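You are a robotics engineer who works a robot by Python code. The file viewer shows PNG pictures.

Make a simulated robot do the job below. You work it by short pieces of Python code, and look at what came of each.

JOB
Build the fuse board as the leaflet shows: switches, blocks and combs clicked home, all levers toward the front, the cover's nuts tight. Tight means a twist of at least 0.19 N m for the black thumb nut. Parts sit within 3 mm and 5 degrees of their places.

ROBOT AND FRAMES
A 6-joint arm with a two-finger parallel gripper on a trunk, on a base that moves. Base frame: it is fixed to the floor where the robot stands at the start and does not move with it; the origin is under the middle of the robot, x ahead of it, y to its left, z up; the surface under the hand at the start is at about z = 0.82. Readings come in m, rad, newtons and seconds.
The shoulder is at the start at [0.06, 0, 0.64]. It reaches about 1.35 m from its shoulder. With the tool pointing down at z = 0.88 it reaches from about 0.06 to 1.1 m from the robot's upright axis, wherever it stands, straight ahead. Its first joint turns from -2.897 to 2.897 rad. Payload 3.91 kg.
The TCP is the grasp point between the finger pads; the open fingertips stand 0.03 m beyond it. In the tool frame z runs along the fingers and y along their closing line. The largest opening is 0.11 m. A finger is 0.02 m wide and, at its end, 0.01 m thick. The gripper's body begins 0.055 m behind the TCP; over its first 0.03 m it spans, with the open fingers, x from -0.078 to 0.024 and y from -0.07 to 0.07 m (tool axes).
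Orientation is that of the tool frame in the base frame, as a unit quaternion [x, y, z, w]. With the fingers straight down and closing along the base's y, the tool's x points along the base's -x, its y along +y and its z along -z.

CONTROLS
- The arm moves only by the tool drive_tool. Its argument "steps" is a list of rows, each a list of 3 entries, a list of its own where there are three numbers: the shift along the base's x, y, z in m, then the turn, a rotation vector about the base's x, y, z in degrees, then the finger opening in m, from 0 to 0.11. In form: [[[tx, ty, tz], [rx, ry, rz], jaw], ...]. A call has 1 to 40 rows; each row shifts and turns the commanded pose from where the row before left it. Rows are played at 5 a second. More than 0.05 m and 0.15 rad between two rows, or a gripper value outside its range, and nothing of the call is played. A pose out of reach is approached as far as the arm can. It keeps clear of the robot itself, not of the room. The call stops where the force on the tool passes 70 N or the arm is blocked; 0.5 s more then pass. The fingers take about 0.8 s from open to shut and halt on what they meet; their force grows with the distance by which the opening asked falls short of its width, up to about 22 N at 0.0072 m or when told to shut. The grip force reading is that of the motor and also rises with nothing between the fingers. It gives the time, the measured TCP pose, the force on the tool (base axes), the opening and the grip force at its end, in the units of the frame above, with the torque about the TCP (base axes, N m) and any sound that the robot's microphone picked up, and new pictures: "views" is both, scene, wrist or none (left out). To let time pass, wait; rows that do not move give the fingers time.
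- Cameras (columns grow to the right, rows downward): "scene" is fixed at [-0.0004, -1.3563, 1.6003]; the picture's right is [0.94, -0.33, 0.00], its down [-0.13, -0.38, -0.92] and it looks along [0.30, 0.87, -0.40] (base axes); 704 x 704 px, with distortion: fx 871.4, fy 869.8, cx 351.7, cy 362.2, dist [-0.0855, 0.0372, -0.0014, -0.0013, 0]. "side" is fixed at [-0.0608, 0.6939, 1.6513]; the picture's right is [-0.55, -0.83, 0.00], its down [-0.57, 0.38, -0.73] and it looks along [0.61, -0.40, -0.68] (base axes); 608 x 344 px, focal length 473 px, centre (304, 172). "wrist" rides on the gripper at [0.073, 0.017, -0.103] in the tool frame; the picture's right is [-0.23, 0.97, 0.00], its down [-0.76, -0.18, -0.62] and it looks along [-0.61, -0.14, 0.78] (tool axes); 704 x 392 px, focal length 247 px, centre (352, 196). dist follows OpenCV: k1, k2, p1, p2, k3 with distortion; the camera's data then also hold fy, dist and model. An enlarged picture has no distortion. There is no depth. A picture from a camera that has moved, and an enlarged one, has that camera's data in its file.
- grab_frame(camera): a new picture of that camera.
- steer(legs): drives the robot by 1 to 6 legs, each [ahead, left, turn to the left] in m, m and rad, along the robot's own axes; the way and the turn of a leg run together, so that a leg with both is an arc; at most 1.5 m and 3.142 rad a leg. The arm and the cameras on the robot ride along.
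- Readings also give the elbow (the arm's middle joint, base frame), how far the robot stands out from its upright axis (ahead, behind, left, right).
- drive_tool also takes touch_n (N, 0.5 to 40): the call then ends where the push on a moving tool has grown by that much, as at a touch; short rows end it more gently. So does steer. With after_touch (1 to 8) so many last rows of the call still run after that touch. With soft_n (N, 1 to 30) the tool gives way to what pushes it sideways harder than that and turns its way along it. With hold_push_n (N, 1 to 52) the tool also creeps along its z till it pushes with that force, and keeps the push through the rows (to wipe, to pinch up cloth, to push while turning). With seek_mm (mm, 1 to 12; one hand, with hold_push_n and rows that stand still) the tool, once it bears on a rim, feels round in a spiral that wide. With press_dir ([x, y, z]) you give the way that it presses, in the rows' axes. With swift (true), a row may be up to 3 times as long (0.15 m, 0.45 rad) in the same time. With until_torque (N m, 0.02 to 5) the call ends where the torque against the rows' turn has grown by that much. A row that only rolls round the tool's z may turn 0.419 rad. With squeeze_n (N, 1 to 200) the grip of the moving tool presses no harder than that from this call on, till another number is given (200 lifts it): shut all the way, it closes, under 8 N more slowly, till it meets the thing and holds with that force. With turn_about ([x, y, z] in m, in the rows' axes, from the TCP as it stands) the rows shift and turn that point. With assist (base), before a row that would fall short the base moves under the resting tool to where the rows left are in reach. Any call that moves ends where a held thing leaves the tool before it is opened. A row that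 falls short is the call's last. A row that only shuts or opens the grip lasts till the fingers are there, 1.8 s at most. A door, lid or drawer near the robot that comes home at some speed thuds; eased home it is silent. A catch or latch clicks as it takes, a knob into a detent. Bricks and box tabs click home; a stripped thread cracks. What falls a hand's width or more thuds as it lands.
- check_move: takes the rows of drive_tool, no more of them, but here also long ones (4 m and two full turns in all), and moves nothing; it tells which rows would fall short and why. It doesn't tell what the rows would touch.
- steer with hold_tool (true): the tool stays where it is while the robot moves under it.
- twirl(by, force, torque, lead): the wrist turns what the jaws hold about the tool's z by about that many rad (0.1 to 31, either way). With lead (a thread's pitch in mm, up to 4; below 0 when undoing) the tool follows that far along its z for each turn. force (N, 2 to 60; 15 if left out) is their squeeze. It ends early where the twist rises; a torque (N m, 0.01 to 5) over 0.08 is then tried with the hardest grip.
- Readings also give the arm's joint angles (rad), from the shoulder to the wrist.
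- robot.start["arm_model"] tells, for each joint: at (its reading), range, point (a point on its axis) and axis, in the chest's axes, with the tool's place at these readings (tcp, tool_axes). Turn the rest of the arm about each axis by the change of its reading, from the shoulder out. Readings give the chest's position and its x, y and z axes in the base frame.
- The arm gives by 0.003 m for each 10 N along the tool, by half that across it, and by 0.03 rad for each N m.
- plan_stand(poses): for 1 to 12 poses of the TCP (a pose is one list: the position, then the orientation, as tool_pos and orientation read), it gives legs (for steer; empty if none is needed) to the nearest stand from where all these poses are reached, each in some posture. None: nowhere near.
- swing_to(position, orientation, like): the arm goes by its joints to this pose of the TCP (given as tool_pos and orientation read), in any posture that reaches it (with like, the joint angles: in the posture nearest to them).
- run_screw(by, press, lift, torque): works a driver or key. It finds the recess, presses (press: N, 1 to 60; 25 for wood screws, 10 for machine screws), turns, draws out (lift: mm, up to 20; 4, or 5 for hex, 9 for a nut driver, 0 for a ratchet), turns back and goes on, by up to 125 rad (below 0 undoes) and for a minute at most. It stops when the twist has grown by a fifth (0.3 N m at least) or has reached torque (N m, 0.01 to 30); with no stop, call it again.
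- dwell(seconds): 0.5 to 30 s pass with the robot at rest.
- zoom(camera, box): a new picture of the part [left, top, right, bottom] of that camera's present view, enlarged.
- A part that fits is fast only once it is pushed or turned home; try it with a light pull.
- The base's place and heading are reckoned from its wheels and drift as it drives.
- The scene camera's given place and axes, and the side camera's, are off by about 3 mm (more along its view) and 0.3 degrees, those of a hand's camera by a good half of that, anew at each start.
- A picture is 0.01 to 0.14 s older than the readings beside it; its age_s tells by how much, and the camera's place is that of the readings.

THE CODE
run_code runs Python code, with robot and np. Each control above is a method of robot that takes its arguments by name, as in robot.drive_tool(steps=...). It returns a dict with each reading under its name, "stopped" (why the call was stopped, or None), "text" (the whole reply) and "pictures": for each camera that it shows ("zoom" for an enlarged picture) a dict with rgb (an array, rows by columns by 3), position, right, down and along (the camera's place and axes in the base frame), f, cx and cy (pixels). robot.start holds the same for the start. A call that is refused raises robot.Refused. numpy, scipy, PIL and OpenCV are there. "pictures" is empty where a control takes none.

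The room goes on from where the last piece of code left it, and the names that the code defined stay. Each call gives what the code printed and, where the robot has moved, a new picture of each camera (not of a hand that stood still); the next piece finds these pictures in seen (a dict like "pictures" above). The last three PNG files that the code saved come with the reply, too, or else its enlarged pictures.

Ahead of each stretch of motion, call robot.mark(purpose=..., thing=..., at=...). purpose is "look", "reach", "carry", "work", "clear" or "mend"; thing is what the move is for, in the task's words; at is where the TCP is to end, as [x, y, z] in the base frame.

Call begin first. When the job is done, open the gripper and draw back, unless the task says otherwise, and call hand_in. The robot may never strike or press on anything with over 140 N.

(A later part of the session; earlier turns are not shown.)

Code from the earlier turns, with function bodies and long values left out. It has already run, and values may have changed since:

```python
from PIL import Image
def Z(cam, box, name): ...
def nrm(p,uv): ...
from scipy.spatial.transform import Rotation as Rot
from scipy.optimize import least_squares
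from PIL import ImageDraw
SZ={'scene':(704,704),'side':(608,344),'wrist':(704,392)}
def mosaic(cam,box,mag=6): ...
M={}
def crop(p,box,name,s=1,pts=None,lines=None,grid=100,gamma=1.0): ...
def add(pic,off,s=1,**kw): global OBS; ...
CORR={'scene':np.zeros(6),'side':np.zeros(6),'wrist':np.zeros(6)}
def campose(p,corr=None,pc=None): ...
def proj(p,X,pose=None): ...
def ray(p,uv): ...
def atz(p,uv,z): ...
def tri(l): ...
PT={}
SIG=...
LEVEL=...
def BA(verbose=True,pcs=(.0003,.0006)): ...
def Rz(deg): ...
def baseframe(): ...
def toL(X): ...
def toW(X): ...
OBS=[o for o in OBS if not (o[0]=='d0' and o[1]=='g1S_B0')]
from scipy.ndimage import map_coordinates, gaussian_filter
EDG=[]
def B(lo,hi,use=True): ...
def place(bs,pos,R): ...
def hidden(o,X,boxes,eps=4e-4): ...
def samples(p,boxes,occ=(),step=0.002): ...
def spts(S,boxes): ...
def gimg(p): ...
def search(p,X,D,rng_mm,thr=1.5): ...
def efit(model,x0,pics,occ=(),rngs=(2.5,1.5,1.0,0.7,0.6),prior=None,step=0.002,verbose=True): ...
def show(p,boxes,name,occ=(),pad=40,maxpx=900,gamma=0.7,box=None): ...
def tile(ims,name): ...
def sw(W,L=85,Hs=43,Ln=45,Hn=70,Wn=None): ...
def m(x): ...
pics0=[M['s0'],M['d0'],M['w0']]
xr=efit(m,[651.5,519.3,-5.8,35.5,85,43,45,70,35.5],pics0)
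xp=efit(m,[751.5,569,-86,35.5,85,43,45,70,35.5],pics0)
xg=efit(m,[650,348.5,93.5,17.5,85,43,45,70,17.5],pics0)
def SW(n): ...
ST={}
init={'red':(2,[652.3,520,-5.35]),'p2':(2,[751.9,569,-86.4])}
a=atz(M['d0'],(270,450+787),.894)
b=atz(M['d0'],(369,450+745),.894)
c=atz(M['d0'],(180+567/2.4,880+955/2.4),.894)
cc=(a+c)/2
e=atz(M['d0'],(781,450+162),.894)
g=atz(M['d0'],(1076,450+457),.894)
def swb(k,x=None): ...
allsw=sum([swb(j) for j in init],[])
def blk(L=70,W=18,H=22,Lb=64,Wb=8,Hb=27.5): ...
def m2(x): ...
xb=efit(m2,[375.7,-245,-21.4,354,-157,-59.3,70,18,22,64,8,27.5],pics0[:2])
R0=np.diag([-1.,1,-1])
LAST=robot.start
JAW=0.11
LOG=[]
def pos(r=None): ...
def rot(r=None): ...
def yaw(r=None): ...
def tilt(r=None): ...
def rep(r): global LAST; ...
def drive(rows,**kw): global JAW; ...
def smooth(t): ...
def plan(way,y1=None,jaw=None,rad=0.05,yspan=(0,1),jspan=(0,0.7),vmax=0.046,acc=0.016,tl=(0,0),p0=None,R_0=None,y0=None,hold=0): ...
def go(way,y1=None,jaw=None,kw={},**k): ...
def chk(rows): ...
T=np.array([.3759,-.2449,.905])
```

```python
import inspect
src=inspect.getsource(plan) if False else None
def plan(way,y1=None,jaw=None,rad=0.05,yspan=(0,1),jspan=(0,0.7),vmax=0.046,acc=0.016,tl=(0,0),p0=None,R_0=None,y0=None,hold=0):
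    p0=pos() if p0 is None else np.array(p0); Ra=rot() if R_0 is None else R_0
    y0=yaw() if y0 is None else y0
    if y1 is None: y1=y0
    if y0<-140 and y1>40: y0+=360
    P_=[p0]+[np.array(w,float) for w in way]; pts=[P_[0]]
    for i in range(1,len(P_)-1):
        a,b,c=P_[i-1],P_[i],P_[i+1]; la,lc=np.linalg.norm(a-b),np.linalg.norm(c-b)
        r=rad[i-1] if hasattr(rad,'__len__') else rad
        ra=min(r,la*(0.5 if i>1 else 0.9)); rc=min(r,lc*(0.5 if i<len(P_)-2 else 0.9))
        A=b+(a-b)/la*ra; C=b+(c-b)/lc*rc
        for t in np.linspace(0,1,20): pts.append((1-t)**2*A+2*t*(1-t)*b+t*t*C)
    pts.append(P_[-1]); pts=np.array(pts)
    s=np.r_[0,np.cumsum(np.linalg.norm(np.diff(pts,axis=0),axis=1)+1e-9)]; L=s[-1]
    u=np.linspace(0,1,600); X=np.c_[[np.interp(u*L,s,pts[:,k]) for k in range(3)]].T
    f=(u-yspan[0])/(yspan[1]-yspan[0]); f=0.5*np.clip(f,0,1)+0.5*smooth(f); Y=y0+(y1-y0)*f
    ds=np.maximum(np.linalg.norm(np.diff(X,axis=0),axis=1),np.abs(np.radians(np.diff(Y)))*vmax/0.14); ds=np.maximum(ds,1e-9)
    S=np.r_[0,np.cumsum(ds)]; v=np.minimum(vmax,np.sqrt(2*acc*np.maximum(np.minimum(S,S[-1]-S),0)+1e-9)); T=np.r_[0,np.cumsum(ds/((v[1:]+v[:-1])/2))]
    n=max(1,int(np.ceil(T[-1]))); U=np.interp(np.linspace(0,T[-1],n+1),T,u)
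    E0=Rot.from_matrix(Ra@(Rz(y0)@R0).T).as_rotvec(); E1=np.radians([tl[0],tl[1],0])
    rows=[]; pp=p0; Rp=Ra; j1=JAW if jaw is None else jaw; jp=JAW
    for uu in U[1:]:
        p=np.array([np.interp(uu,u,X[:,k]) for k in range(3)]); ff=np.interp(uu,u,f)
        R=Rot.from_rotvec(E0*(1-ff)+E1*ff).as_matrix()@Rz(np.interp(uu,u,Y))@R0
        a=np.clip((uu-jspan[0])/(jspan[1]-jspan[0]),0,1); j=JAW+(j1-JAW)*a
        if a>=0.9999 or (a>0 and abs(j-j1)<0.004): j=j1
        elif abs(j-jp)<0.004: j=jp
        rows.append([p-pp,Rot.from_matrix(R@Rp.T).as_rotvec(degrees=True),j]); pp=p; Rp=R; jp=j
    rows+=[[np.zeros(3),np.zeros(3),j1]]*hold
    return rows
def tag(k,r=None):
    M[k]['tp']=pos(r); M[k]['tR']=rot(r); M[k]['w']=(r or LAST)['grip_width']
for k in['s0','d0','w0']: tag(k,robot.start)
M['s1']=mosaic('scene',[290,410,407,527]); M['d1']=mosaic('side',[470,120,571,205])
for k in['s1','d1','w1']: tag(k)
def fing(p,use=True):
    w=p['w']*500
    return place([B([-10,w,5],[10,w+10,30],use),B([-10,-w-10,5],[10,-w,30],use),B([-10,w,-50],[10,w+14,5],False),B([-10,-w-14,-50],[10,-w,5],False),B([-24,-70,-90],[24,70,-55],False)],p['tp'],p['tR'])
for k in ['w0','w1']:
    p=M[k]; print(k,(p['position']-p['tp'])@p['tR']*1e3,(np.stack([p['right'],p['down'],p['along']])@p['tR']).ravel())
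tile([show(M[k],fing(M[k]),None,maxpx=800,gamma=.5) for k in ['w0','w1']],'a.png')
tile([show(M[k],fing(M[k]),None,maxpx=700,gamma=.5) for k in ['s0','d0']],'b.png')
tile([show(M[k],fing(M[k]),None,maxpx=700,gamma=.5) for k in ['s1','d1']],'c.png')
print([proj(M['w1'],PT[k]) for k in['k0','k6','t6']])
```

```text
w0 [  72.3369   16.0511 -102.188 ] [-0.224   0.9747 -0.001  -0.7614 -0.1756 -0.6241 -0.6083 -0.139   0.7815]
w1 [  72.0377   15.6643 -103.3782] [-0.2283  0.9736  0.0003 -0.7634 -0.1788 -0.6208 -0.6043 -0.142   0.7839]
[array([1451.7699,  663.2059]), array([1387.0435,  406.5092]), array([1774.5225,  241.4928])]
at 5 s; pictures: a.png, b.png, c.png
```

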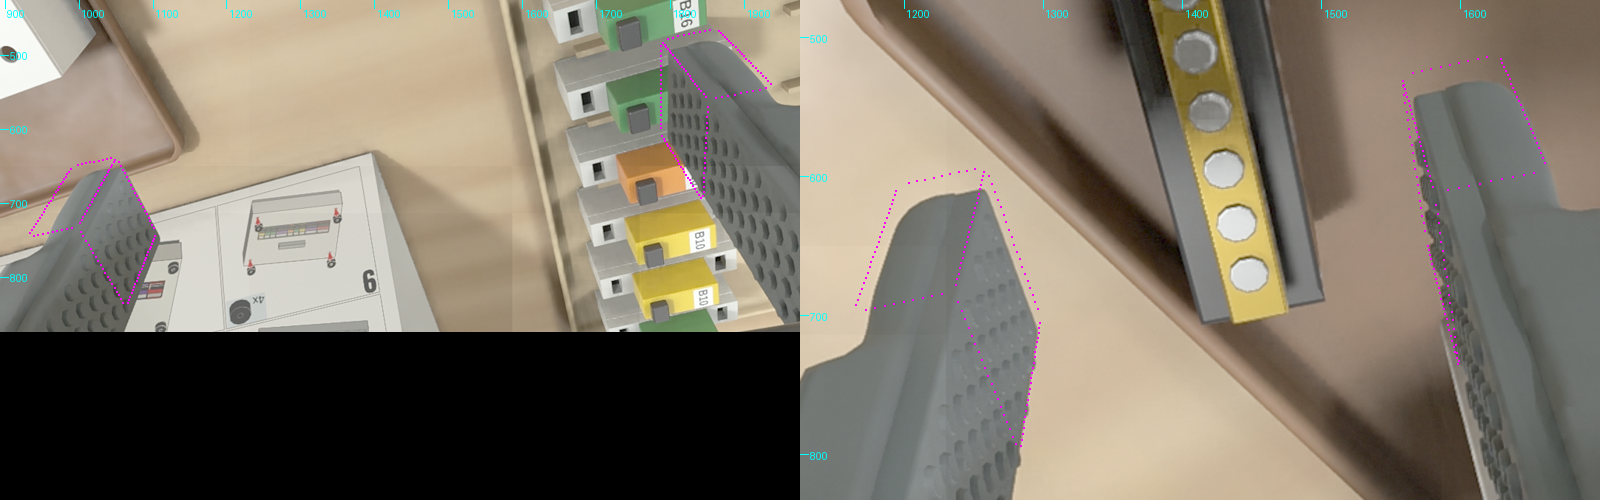

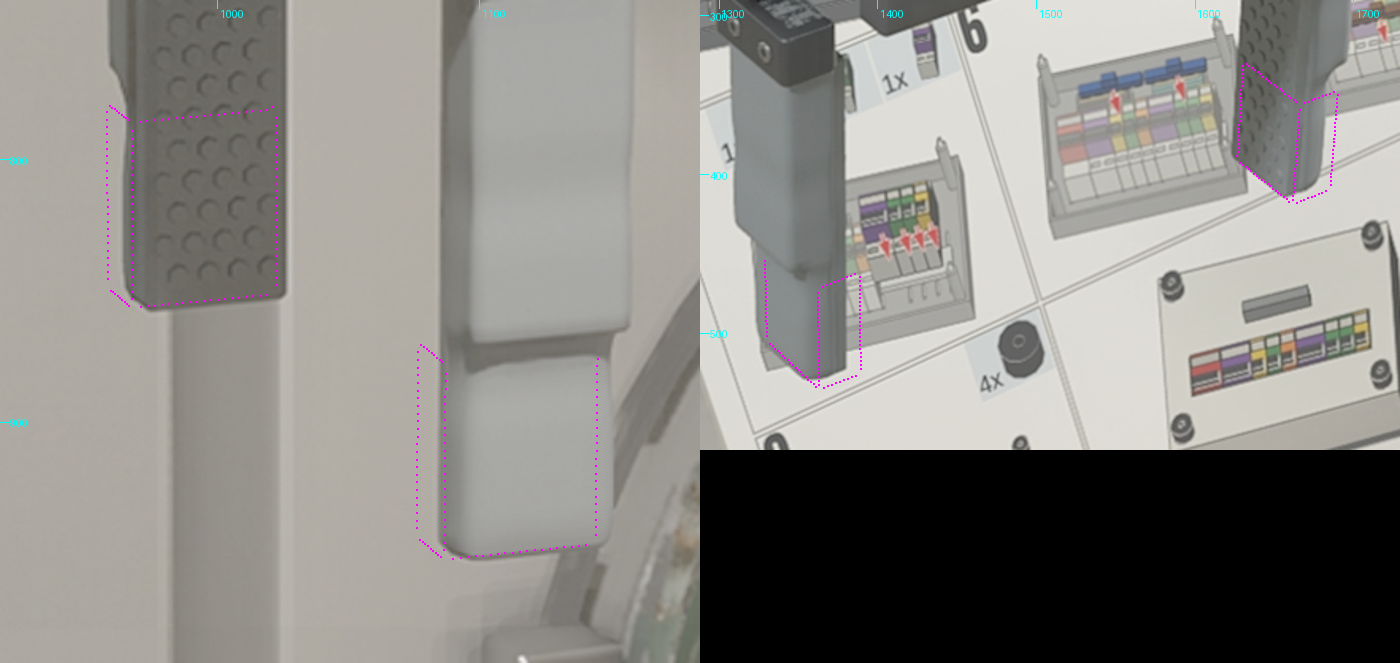

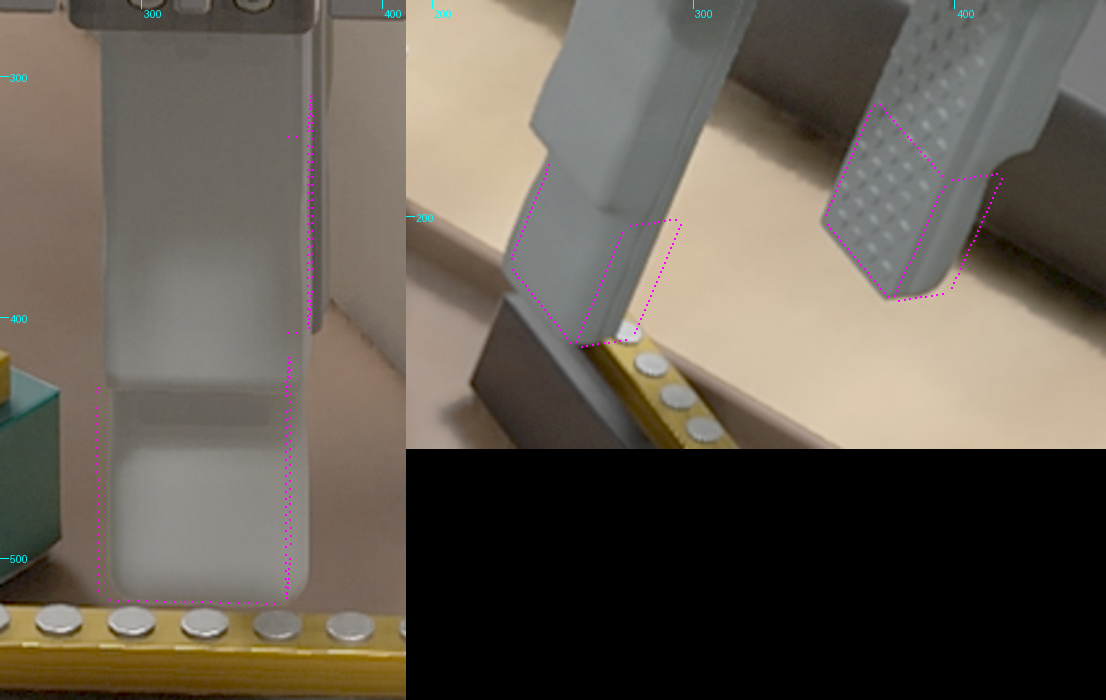

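```python
add('w1',(0,0),k0=(1447.5,670.5),k6=(1385.5,414.5),t6=(1316+454,252),k3=(1419.5,553),t3=(1316+570,61))
add('s0',(400,1600),k3=(559,764),t3=(383,616)); add('d0',(1600,350),k3=(1102.5,460.5),t3=(1004.5,571.5))
def cp1(k,ticks,pts):
    (xa,pa),(xb_,pb),(ya,qa)=ticks; s=(pb-pa)/(xb_-xa)
    return [(k,sx,sy,np.array([xa+(u-pa)/s,ya+(v-qa)/s])) for sx,sy,u,v in pts]
FO=cp1('s0',[(1000,217),(1100,479),(800,160)],[(1,1,148,309),(-1,1,287,296)])
FO+=cp1('d0',[(1400,877),(1500,1036),(400,174)],[(-1,-1,1232,158),(1,-1,1286,199),(1,1,845,367)])
FO+=cp1('d1',[(300,693),(400,954),(200,216)],[(-1,-1,821,222),(1,-1,886,298),(1,1,614,339)])
FO+=cp1('s1',[(300,141),(400,382),(400,318)],[(-1,1,328,333)])
FO+=[('w0',1,-1,np.array([1060,652.])),('w0',-1,-1,np.array([1111,748.])),('w0',1,1,np.array([1797,492.])),('w0',-1,1,np.array([1796,614.])),
     ('w1',1,-1,np.array([1257,609.])),('w1',-1,-1,np.array([1296,711.])),('w1',1,1,np.array([1566,542.]))]
for k in M:
    p=M[k]; p['raw']=(p['position'].copy(),campose(p,np.zeros(6),np.zeros(6))[1]); p['stop']=k[1:]
HE0=(np.array([.0725,.0165,-.103]),Rot.from_matrix([M[k]['tR'].T@M[k]['raw'][1] for k in['w0','w1']]).mean().as_matrix())
HEr=[np.mean([(M[k]['raw'][0]-M[k]['tp'])@M[k]['tR'] for k in ['w0','w1']],0),HE0[1]]
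def comp(T,d): return T[0]+T[1]@d[:3], T[1]@Rot.from_rotvec(d[3:]).as_matrix()
def mul(A,Bb): return A[0]+A[1]@Bb[0], A[1]@Bb[1]
def inv(A): return -A[1].T@A[0], A[1].T
def dif(A,Bb): return np.r_[A[1].T@(Bb[0]-A[0]),Rot.from_matrix(A[1].T@Bb[1]).as_rotvec()]
TOOL={}; FG=np.array([.01,.0003,.03])
def BA(verbose=True):
    global HE,FG
    names=sorted({o[1] for o in OBS if len({M[q[0]]['cam']+(q[0] if q[0][0]=='w' else '') for q in OBS if q[1]==o[1]})>1})
    obs=[o for o in OBS if o[1] in names]; idx={n:i for i,n in enumerate(names)}
    X0=np.array([PT[n] if n in PT else tri([(M[o[0]],o[2]) for o in obs if o[1]==n]) for n in names])
    pics=sorted({o[0] for o in obs}); stops=sorted({M[k]['stop'] for k in pics if k[0]=='w'})
    G={k:(np.array([idx[o[1]] for o in obs if o[0]==k]),np.array([o[2] for o in obs if o[0]==k])) for k in pics}
    ps=np.r_[[.0007]*3,[.0022]*3]; ns=len(stops)
    def unpack(x):
        C={'scene':x[:6],'side':x[6:12]}; he=comp(HEr,x[12:18]); T={s:comp((M['w'+s]['tp'],M['w'+s]['tR']),x[21+6*i:27+6*i]) for i,s in enumerate(stops)}
        return C,he,x[18:21],T,x[21+6*ns:].reshape(-1,3)
    def res(x):
        C,he,fg,T,X=unpack(x); r=[]
        cp=lambda k: mul(T[M[k]['stop']],he) if k[0]=='w' else comp(M[k]['raw'],C[M[k]['cam']])
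        for k in pics: r.append((proj(M[k],X[G[k][0]],cp(k))-G[k][1]).ravel())
        for k,sx,sy,uv in FO:
            t=T[M[k]['stop']]; r.append((proj(M[k],t[0]+t[1]@[sx*fg[0],sy*(M[k]['w']/2+fg[1]),fg[2]],cp(k))-uv)/1.5)
        r+=[x[:6]/SIG['scene'],x[6:12]/SIG['side'],x[12:18]/SIG['wrist'],(fg-[.01,.0003,.03])/[.0007,.0005,.0005]]
        for i,s in enumerate(stops): r+=[x[21+6*i:27+6*i]/ps,dif(mul(M['w'+s]['raw'],inv(HEr)),T[s])/ps]
        for L in LEVEL:
            z=np.array([X[idx[n],2] for n in L if n in idx]); r.append((z-z.mean())/.0002)
        return np.concatenate(r)
    s=least_squares(res,np.r_[CORR['scene'],CORR['side'],np.zeros(6),FG,np.zeros(6*ns),X0.ravel()],loss='soft_l1',f_scale=2,x_scale=1e-3)
    C,HE,FG,T,X=unpack(s.x); CORR.update(C); CORR['wrist']=np.zeros(6); TOOL.update(T)
    for n in names: PT[n]=X[idx[n]].copy()
    for st in stops: setcam(M['w'+st],mul(T[st],HE))
    if verbose:
        print('scene',C['scene']*1e3,'side',C['side']*1e3,'he',s.x[12:18]*1e3,HE[0]*1e3,'fg',FG*1e3)
        for i,st in enumerate(stops):
            p=M['w'+st]; c=mul(p['raw'],inv(HEr)); print(st,'true-read',(T[st][0]-p['tp'])*1e3,Rot.from_matrix(T[st][1]@p['tR'].T).as_rotvec(degrees=True),'true-cam',(T[st][0]-c[0])*1e3,Rot.from_matrix(T[st][1]@c[1].T).as_rotvec(degrees=True))
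        e=[(float(np.linalg.norm(proj(M[o[0]],PT[o[1]])-o[2])),o[0],o[1]) for o in obs]
        print('rms',np.sqrt(np.mean([a[0]**2 for a in e])),[(round(a[0],1),a[1],a[2]) for a in sorted(e)[::-1][:6]])
        print([(k,np.round(proj(M[k],T[M[k]['stop']][0]+T[M[k]['stop']][1]@[sx*FG[0],sy*(M[k]['w']/2+FG[1]),FG[2]])-uv,1).tolist()) for k,sx,sy,uv in FO])
def setcam(p,T):
    p['position']=T[0]; p['right'],p['down'],p['along']=T[1].T; p['pc']=np.zeros(6)
old={k:v.copy() for k,v in PT.items()}
BA(); BC,BA_=baseframe(); print(BC,BA_)
for k in['k3','t3','sFL','sBR','redN_BR','n1']: print(k,PT[k]*1e3,(PT[k]-old[k])*1e3 if k in old else '')
print(TOOL['1'][0]*1e3)
```

```text
scene [ 0.0187  0.634   2.729  -1.1366 -0.8317  1.1873] side [ 0.7087  1.3299 -2.9483  1.478   0.7872 -3.7129] he [-1.4328 -1.4176 -2.628  -0.037  -0.2305  0.8005] [  75.1855   15.0824 -103.9572] fg [ 9.7347  0.9246 29.9689]
0 true-read [ 0.2381  0.0811 -0.1138] [ 0.0138 -0.0837  0.1078] true-cam [ 0.1308 -0.2897  0.3286] [ 0.0036  0.04   -0.0195]
1 true-read [-0.2614 -0.0748  0.1474] [ 0.0295  0.0699 -0.0779] true-cam [-0.0227  0.231  -0.2937] [-0.0071 -0.0492  0.0488]
rms 0.8592492391515747 [(3.9, 's0', 'redN_BL'), (3.2, 's0', 'redS_FR'), (2.7, 'w0', 'p2N_b'), (2.6, 'd0', 'p2S_c'), (2.2, 'd0', 'redS_FL'), (2.0, 'd0', 'prBR')]
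[('s0', [0.2, 0.1]), ('s0', [0.4, -0.1]), ('d0', [-0.5, -0.8]), ('d0', [-0.3, 0.4]), ('d0', [0.5, 3.1]), ('d1', [-1.0, -1.0]), ('d1', [-0.4, 0.1]), ('d1', [0.2, -0.8]), ('s1', [-3.1, 0.4]), ('w0', [-0.7, -1.4]), ('w0', [-0.7, 0.3]), ('w0', [0.3, 1.3]), ('w0', [-0.2, -0.3]), ('w1', [0.9, -0.7]), ('w1', [-0.1, 0.9]), ('w1', [0.0, 0.6])]
[0.4354 0.2515 0.    ] 11.637701662003233
k3 [ 373.7703 -245.0396  853.8211] 
t3 [ 352.0177 -157.3922  853.7131] 
sFL [327.7232 352.9044 906.1051] [-2.2571 -0.7576  1.0827]
sBR [543.0554 149.9619 906.045 ] [-2.4333 -0.5133  1.118 ]
redN_BR [669.0822 499.5676 896.0474] [-2.8041 -0.8525  1.0544]
n1 [679.4704 -78.9685 838.9658] [-2.4874 -0.2033  1.1499]
[ 375.7386 -246.1748  906.8474]
at 5 s; pictures: none, as the robot has not moved
```

```python
Z0=.825
for k in M:
    if M[k]['stop'] in TOOL: M[k]['tp_read']=M[k]['tp']; M[k]['tR_read']=M[k]['tR']
def focc(T,w):
    w=w*500
    return place([B([-11,w,-50],[11,w+10,31],False),B([-11,-w-10,-50],[11,-w,31],False),B([-11,w,-50],[11,w+15,5],False),B([-11,-w-15,-50],[11,-w,5],False),B([-26,-72,-130],[26,72,-53],False),B([-125,-30,-150],[-60,30,-40],False),B([-45,-45,-260],[45,45,-100],False)],T[0],T[1])
for k in M: M[k]['occ']=focc(TOOL[M[k]['stop']],M[k]['w'])[:(5 if k[0]=='w' else 7)]
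def m2(x): return place(blk(*x[7:]),[x[0]/1e3,x[1]/1e3,x[6]/1e3],x[2])+place(blk(*x[7:]),[x[3]/1e3,x[4]/1e3,x[6]/1e3],x[5])
xb=efit(m2,[373.8,-245,-22,352,-157.4,-59.3,825,70,18,21.6,64,7.6,27.6],[M[k] for k in['s0','d0','w1']],prior=[3,3,3,3,3,3,1,1,1,1,1,1,1])
show(M['w1'],m2(xb),'a.png')
print([atz(M['w1'],u,.834) for u in[(1175,470),(1300,590),(1450,735)]])
def basem(x,d=(24,76.3,3,5,7,35,225.6,-20.2,60,52)):
    pw,pl,t,ph,rh,rw,rl,ru,pu,pv=d
    bs=[B([ru-rw/2,-rl/2,0],[ru+rw/2,rl/2,rh],'toponly')]
    def frame(cx,cy,w,l,t,h,use): return [B([cx-w/2,cy-l/2,0],[cx-w/2+t,cy+l/2,h],use),B([cx+w/2-t,cy-l/2,0],[cx+w/2,cy+l/2,h],use),B([cx-w/2,cy-l/2,0],[cx+w/2,cy-l/2+t,h],use),B([cx-w/2,cy+l/2-t,0],[cx+w/2,cy+l/2,h],use)]
    for s in(-1,1): bs+=frame(pu,s*pv,pw,pl,t,ph,'toponly')
    bs+=frame(0,0,*WALL,'toponly')
    for a in(-1,1):
        for b in(-1,1): bs.append(B([a*85-7.5,b*121.3-7.5,0],[a*85+7.5,b*121.3+7.5,80],False))
    return place(bs,np.array(x[:3])/1e3,x[3])
WALL=[199.5,269,3,27]
def mb(x):
    WALL[:]=x[14:]; return basem(x[:4],x[4:14])
COVOCC=place([B([-104,-139,0],[104,139,58],False)],[.5245,-.094,Z0],6.1)
xB=efit(mb,[BC[0]*1e3,BC[1]*1e3,826,BA_,24,76.3,3,5,7,35,225.6,-20.2,60,52,199.5,269,3,27],[M[k] for k in['s0','d0','w0']],occ=COVOCC,rngs=(1.2,1,.7,.6),prior=[2,2,.1,1]+[1]*14,step=.003)
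show(M['d0'],mb(xB),'b.png',maxpx=1400)
print([toL(atz(M['s0'],np.array(u)/3+[360,1510],z))*1e3 for u in[(1232,372),(1412,331)] for z in (.825,.826,.827)])
```

```text
fit [ 373.89 -245.11  -21.9   352.1  -157.52  -59.33  825.59   69.91   17.89   21.29   63.73    7.61   27.2 ] n 1188 med 0.48
[array([ 0.3427, -0.2774,  0.834 ]), array([ 0.3746, -0.2739,  0.834 ]), array([ 0.421, -0.269,  0.834])]
fit [435.19 251.52 826.    11.66  24.49  76.57   2.3    5.96   6.69  34.55 226.29 -19.94  60.07  52.05 199.57 269.96   3.48  27.15] n 2212 med 0.3
[array([ 48.727 ,  16.1711, 825.    ]), array([ 47.6945,  14.2308, 826.    ]), array([ 46.662 ,  12.2905, 827.    ]), array([ 72.9925,  15.4563, 825.    ]), array([ 71.9287,  13.5169, 826.    ]), array([ 70.8648,  11.5774, 827.    ])]
at 5 s; pictures: a.png, b.png
```

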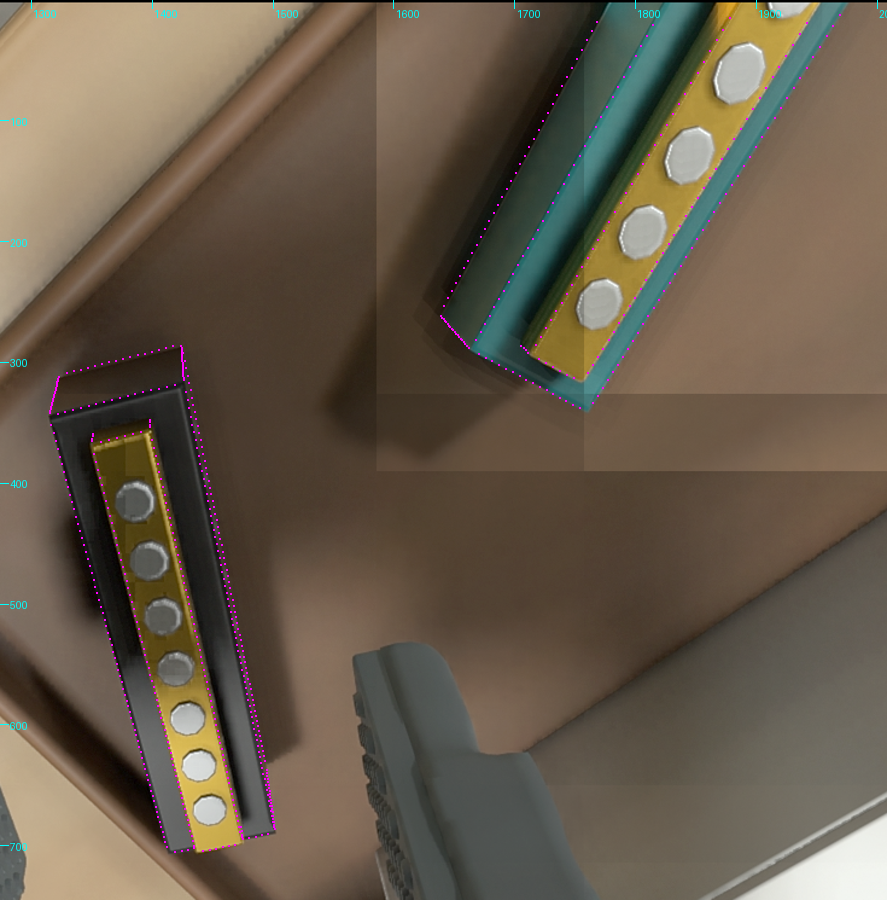

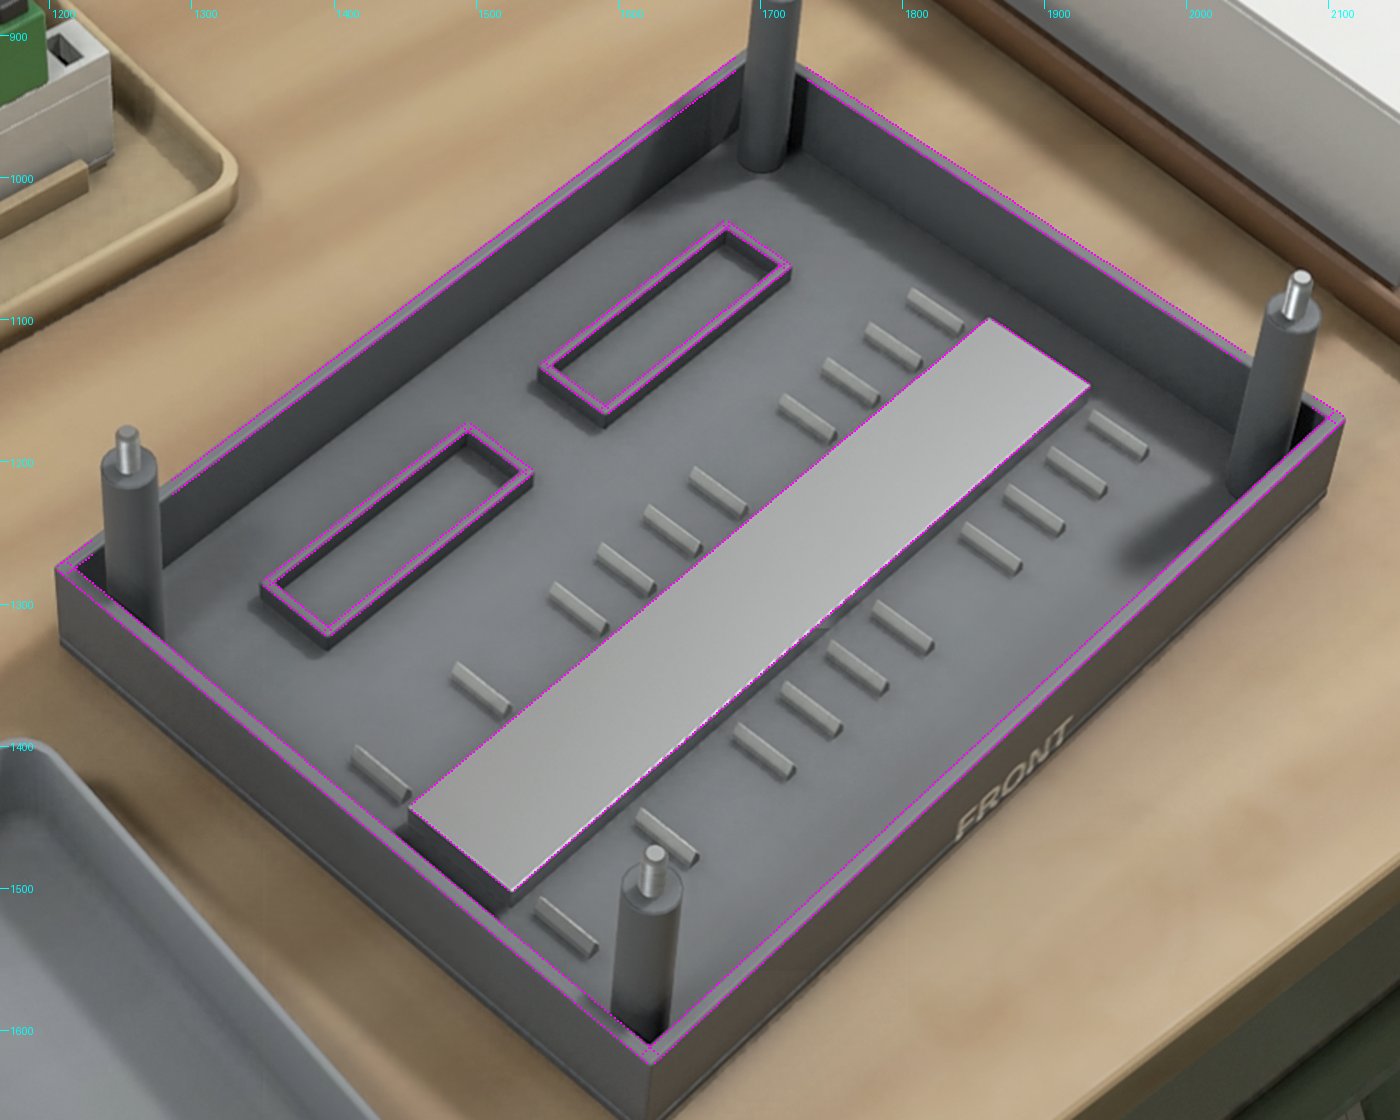

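```python
BD=xB[4:14].copy(); BX=xB[:4].copy(); BC=np.r_[BX[:2]/1e3,0]; BA_=BX[3]
def aty(p,uv,y):
    o,d=ray(p,uv); return o+d*(y-o[1])/d[1]
for uv in[(1340,681),(1420,500),(1412,670),(1242,640),(800,533),(752,480)]: print((aty(M['s0'],uv,.235)-TOOL['0'][0])*1e3)
robot.mark(purpose='reach',thing='black block',at=[.3739,-.2451,.8655])
rows=plan([[.3739,-.2451,.885],[.3739,-.2451,.8655]],-21.9,0.027,p0=TOOL['1'][0],R_0=TOOL['1'][1],jspan=(0,.3),acc=.008,rad=.01,yspan=(0,.6))
drive(rows+[[np.zeros(3),np.zeros(3),0.0]])
print(LAST['text'])
def snap(n,sbox=None,dbox=None,wbox=(230,40,480,240),wm=4):
    n=str(n)
    def around(cam,X,w,h):
        p=M[cam[0].replace('s','s')+'0'] if False else None
    if wbox is not None: M['w'+n]=mosaic('wrist',wbox,mag=wm)
    if sbox is not None: M['s'+n]=mosaic('scene',sbox)
    if dbox is not None: M['d'+n]=mosaic('side',dbox)
    for c in 'wsd':
        k=c+n
        if k in M:
            p=M[k]; tag(k); p['raw']=(p['position'].copy(),campose(p,np.zeros(6),np.zeros(6))[1]); p['stop']=n
    T=(pos(),rot())
    if wbox is not None:
        Tc=mul(M['w'+n]['raw'],inv(HEr)); d=dif(T,Tc); print('cam-read',d*1e3); T=comp(T,d/2); setcam(M['w'+n],mul(T,HE))
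    TOOL[n]=T
    for c in 'wsd':
        if c+n in M: M[c+n]['occ']=focc(T,LAST['grip_width'])[:(5 if c=='w' else 7)]
    return T
snap(2,[290,410,407,527],[470,120,571,205])
def blkm(T): return place(blk(69.95,17.9,21.6,63.7,7.6,27.5),T[0],T[1])
Tb=(np.array([.37389,-.24511,.8253]),Rz(-21.9))
tile([show(M[k],blkm(Tb),None,maxpx=600) for k in['w2','s2','d2']],'a.png')
```

```text
[101.8373   0.0189  35.5196]
[129.1888   0.0189  94.7268]
[128.1613   0.0189  37.0959]
[66.0113  0.0189 52.4428]
[-87.4721   0.0189  99.756 ]
[-103.1598    0.0189  117.9121]
t=6.6 pos [ 375.1 -245.2  864.3] yaw -21.90 tilt [-0.2   0.16] F [0.7, -0.8, 0.6] M [0.0, -0.01, 0.01] w 0.0171 ff 22.0 stop None ["joints allow a turn about the tool's z of: [3.142, -2.618]"]
clock: 6.6
tool_pos: [0.3751, -0.2452, 0.8643]
orientation: [0.19, 0.982, -0.002, -0.001]
force: [0.7, -0.8, 0.6]
moment: [0.0, -0.01, 0.01]
grip_width: 0.0171
finger_force: 22.0
joint angles: [0.661, -0.3, 0.0, 2.231, -0.005, 1.21, -0.278]
elbow: [-0.0442, 0.0815, 1.2188]
joints allow a turn about the tool's z of: [3.142, -2.618]
robot x, y, heading: [0.001, 0.0007, 0.004]
stands out: [0.5, 0.305, 0.305, 0.322]
chest position: [0.0601, 0.0001, 0.6405]
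chest axes: [[1.0, 0.0, -0.0014], [0.0, 1.0, 0.0004], [0.0014, -0.0004, 1.0]]
cam-read [ 1.3839  0.0488 -1.0659  1.8883 -1.8928  1.2942]
at 7 s; pictures: scene, wrist, side, a.png
```

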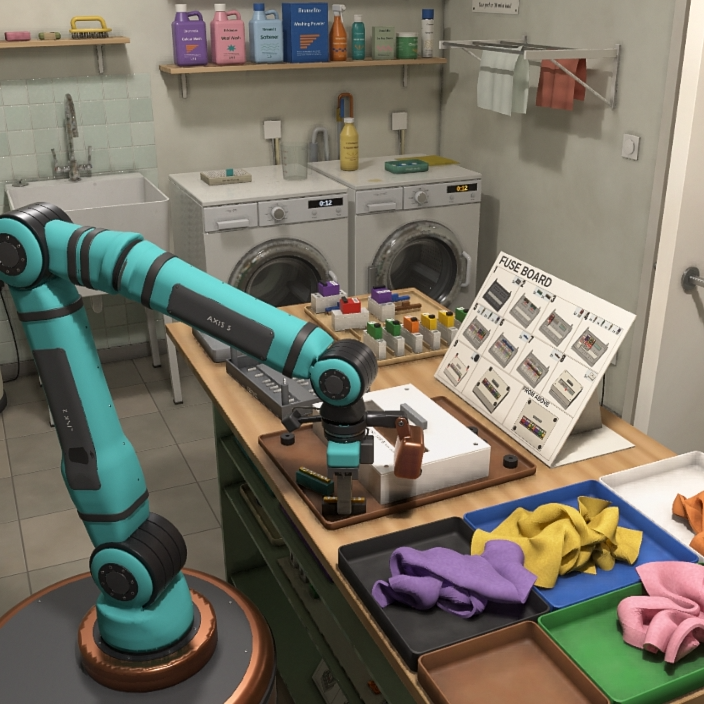

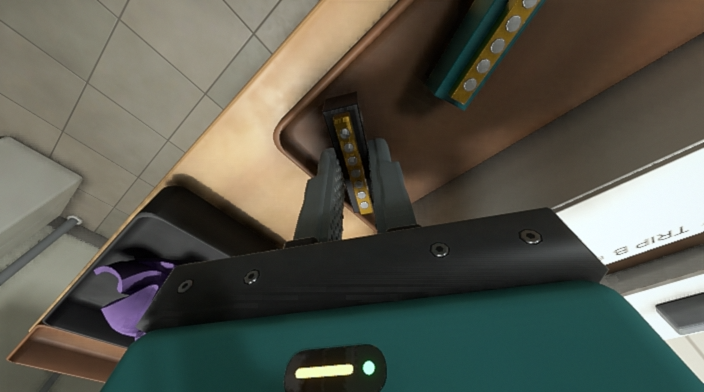

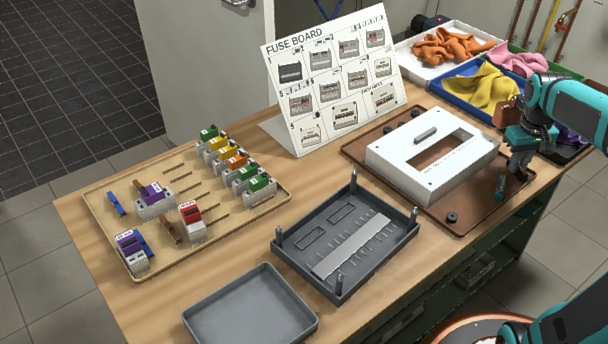

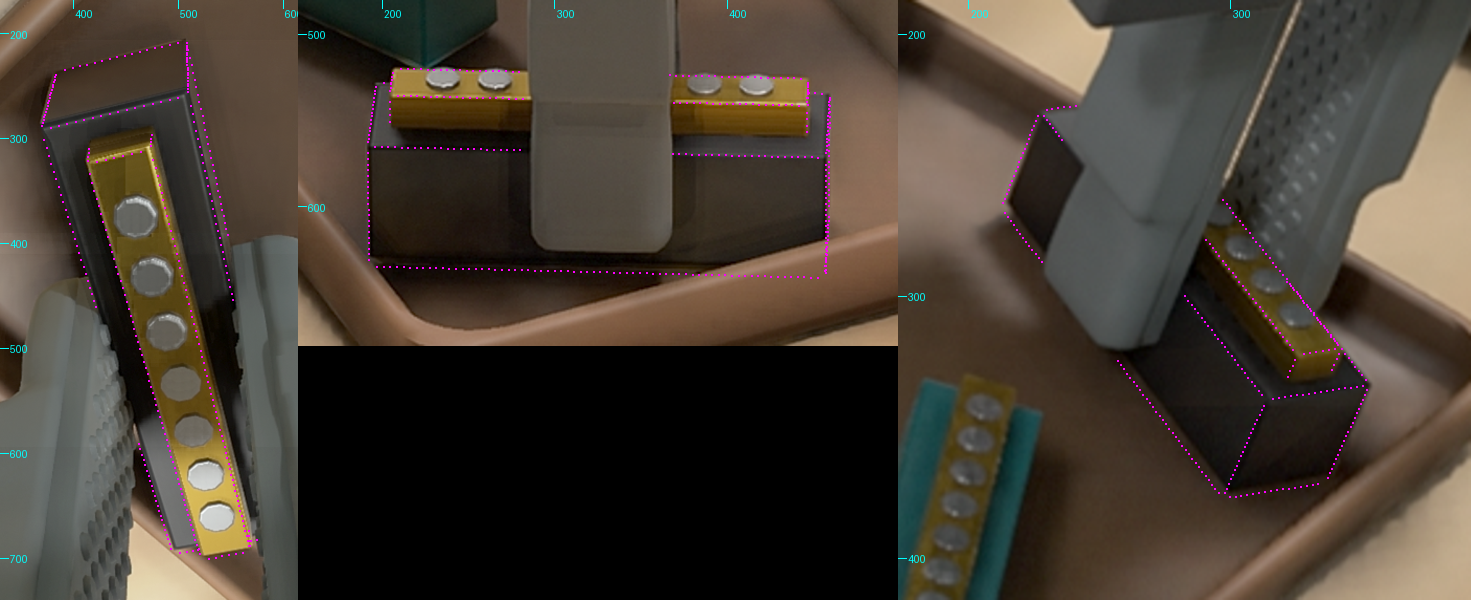

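```python
M['s2b']=mosaic('scene',[300,385,440,502]); M['d2b']=mosaic('side',[470,75,590,185])
for k in['s2b','d2b']: M[k]['stop']='2'; M[k]['raw']=(M[k]['position'].copy(),campose(M[k],np.zeros(6),np.zeros(6))[1])
def hous(x,T): return place([dict(c=np.array(x[:3])/1e3,h=np.array(x[3:6])/2e3,R=Rot.from_euler('y',x[6],degrees=True).as_matrix(),use=True)],T[0],T[1])
xh=[-100,0,-76,40,70,60,5]
ims=[]
for k in['s0','d0','s2b','d2b']:
    p=dict(M[k]); p['occ']=[]; ims.append(show(p,hous(xh,TOOL[p['stop']]),None,maxpx=480,pad=50))
tile(ims,'a.png')
def dT(x): return np.r_[np.array(x[:3])/1e3,np.radians(x[3:6])]
x=efit(lambda x:blkm(comp(Tb,dT(x))),np.zeros(6),[M['s2'],M['d2']],rngs=(1,.7,.5),prior=[1,1,.3,.3,.3,1])
Tb2=comp(Tb,dT(x))
x=efit(lambda x:blkm(comp(Tb,dT(x))),np.zeros(6),[M['w2']],rngs=(1,.7,.5),prior=[1,1,1,1,1,1])
Tw=comp(Tb,dT(x)); INH=mul(inv(TOOL['2']),Tw); print(INH[0]*1e3,Rot.from_matrix(INH[1]@R0).as_rotvec(degrees=True))
print('tool by block',mul(Tb2,inv(INH))[0]*1e3,'read',pos()*1e3,'cam',mul(M['w2']['raw'],inv(HEr))[0]*1e3)
```

```text
fit [-0.11  0.54  0.12  1.68  0.26  0.35] n 274 med 0.66
fit [-0.94  0.17  0.53 -0.68  0.98  0.23] n 177 med 0.49
[ 1.3938 -0.0241 39.0053] [ 0.3761  0.9691 -0.2709]
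tool by block [ 374.3229 -246.1893  864.4199] read [ 375.1 -245.2  864.3] cam [ 373.8371 -244.6347  865.3674]
at 7 s; pictures: a.png
```

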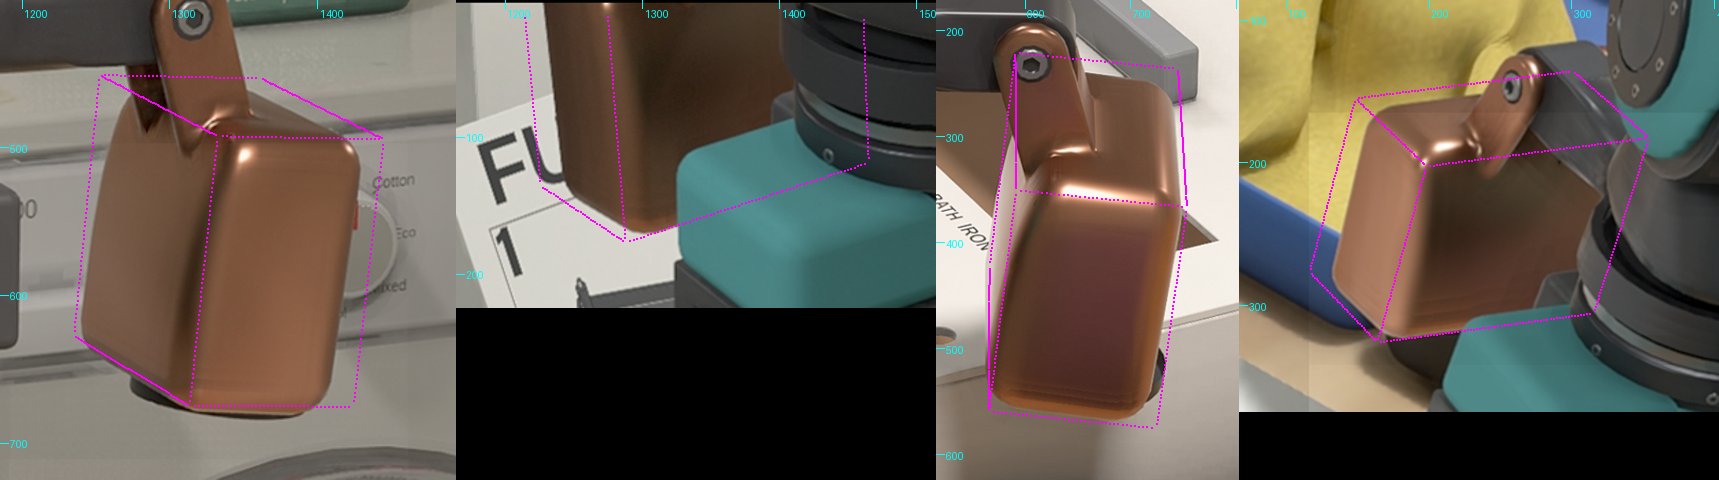

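```python
def W2pix(cam,X):
    c=seen[cam] if 'seen' in globals() else robot.start['pictures'][cam]
    c=robot.start['pictures'][cam]; R=np.stack([c['right'],c['down'],c['along']],1); Y=(np.asarray(X)-c['position'])@R; n=Y[:2]/Y[2]
    if cam=='scene': r2=n@n; n=n*(1-0.0855*r2+0.0372*r2*r2)
    return n*c['f']+[c['cx'],c['cy']]
def bx(cam,X,w,h):
    u=W2pix(cam,X); W0,H0=SZ[cam]; x=int(np.clip(u[0]-w/2,0,W0-w)); y=int(np.clip(u[1]-h/2,0,H0-h)); return [x,y,x+w,y+h]
SB=[222,320,380,425]; DB=[265,165,425,310]
PL=toW([.060,.052,.826]); YP=BA_-90
INH=(np.array([.0013,0,.039]),R0.copy())
def tool_for(Tobj,INH): return mul(Tobj,inv(INH))
Tt=tool_for((PL+[0,0,.012],Rz(YP)),INH); print(Tt[0])
robot.mark(purpose='carry',thing='black block',at=list(Tt[0]-[0,0,.012]))
p=pos()
go([[p[0],p[1],.985],[Tt[0][0],Tt[0][1],.985],Tt[0]],YP,rad=0.07,yspan=(.1,.8))
snap(3,SB,DB,(0,0,704,260))
BM=basem(BX,BD)
Th=mul(TOOL['3'],INH)
show(M['w3'],BM+blkm(Th),'a.png',maxpx=1600)
tile([show(M[k],BM+blkm(Th),None,maxpx=900) for k in['s3','d3']],'b.png')
```

```text
[0.4837 0.3133 0.877 ]
20 rows
t=11.8 pos [482.1 315.8 877.5] yaw -78.55 tilt [-0.22 -0.27] F [0.0, -0.5, -0.7] M [0.01, -0.01, 0.03] w 0.0171 ff 22.5 stop None ["joints allow a turn about the tool's z of: [0.873, -4.887]"]
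cam-read [-1.3247  0.3356 -0.5177  0.8991 -0.2439  1.1321]
at 12 s; pictures: scene, wrist, side, a.png, b.png
```

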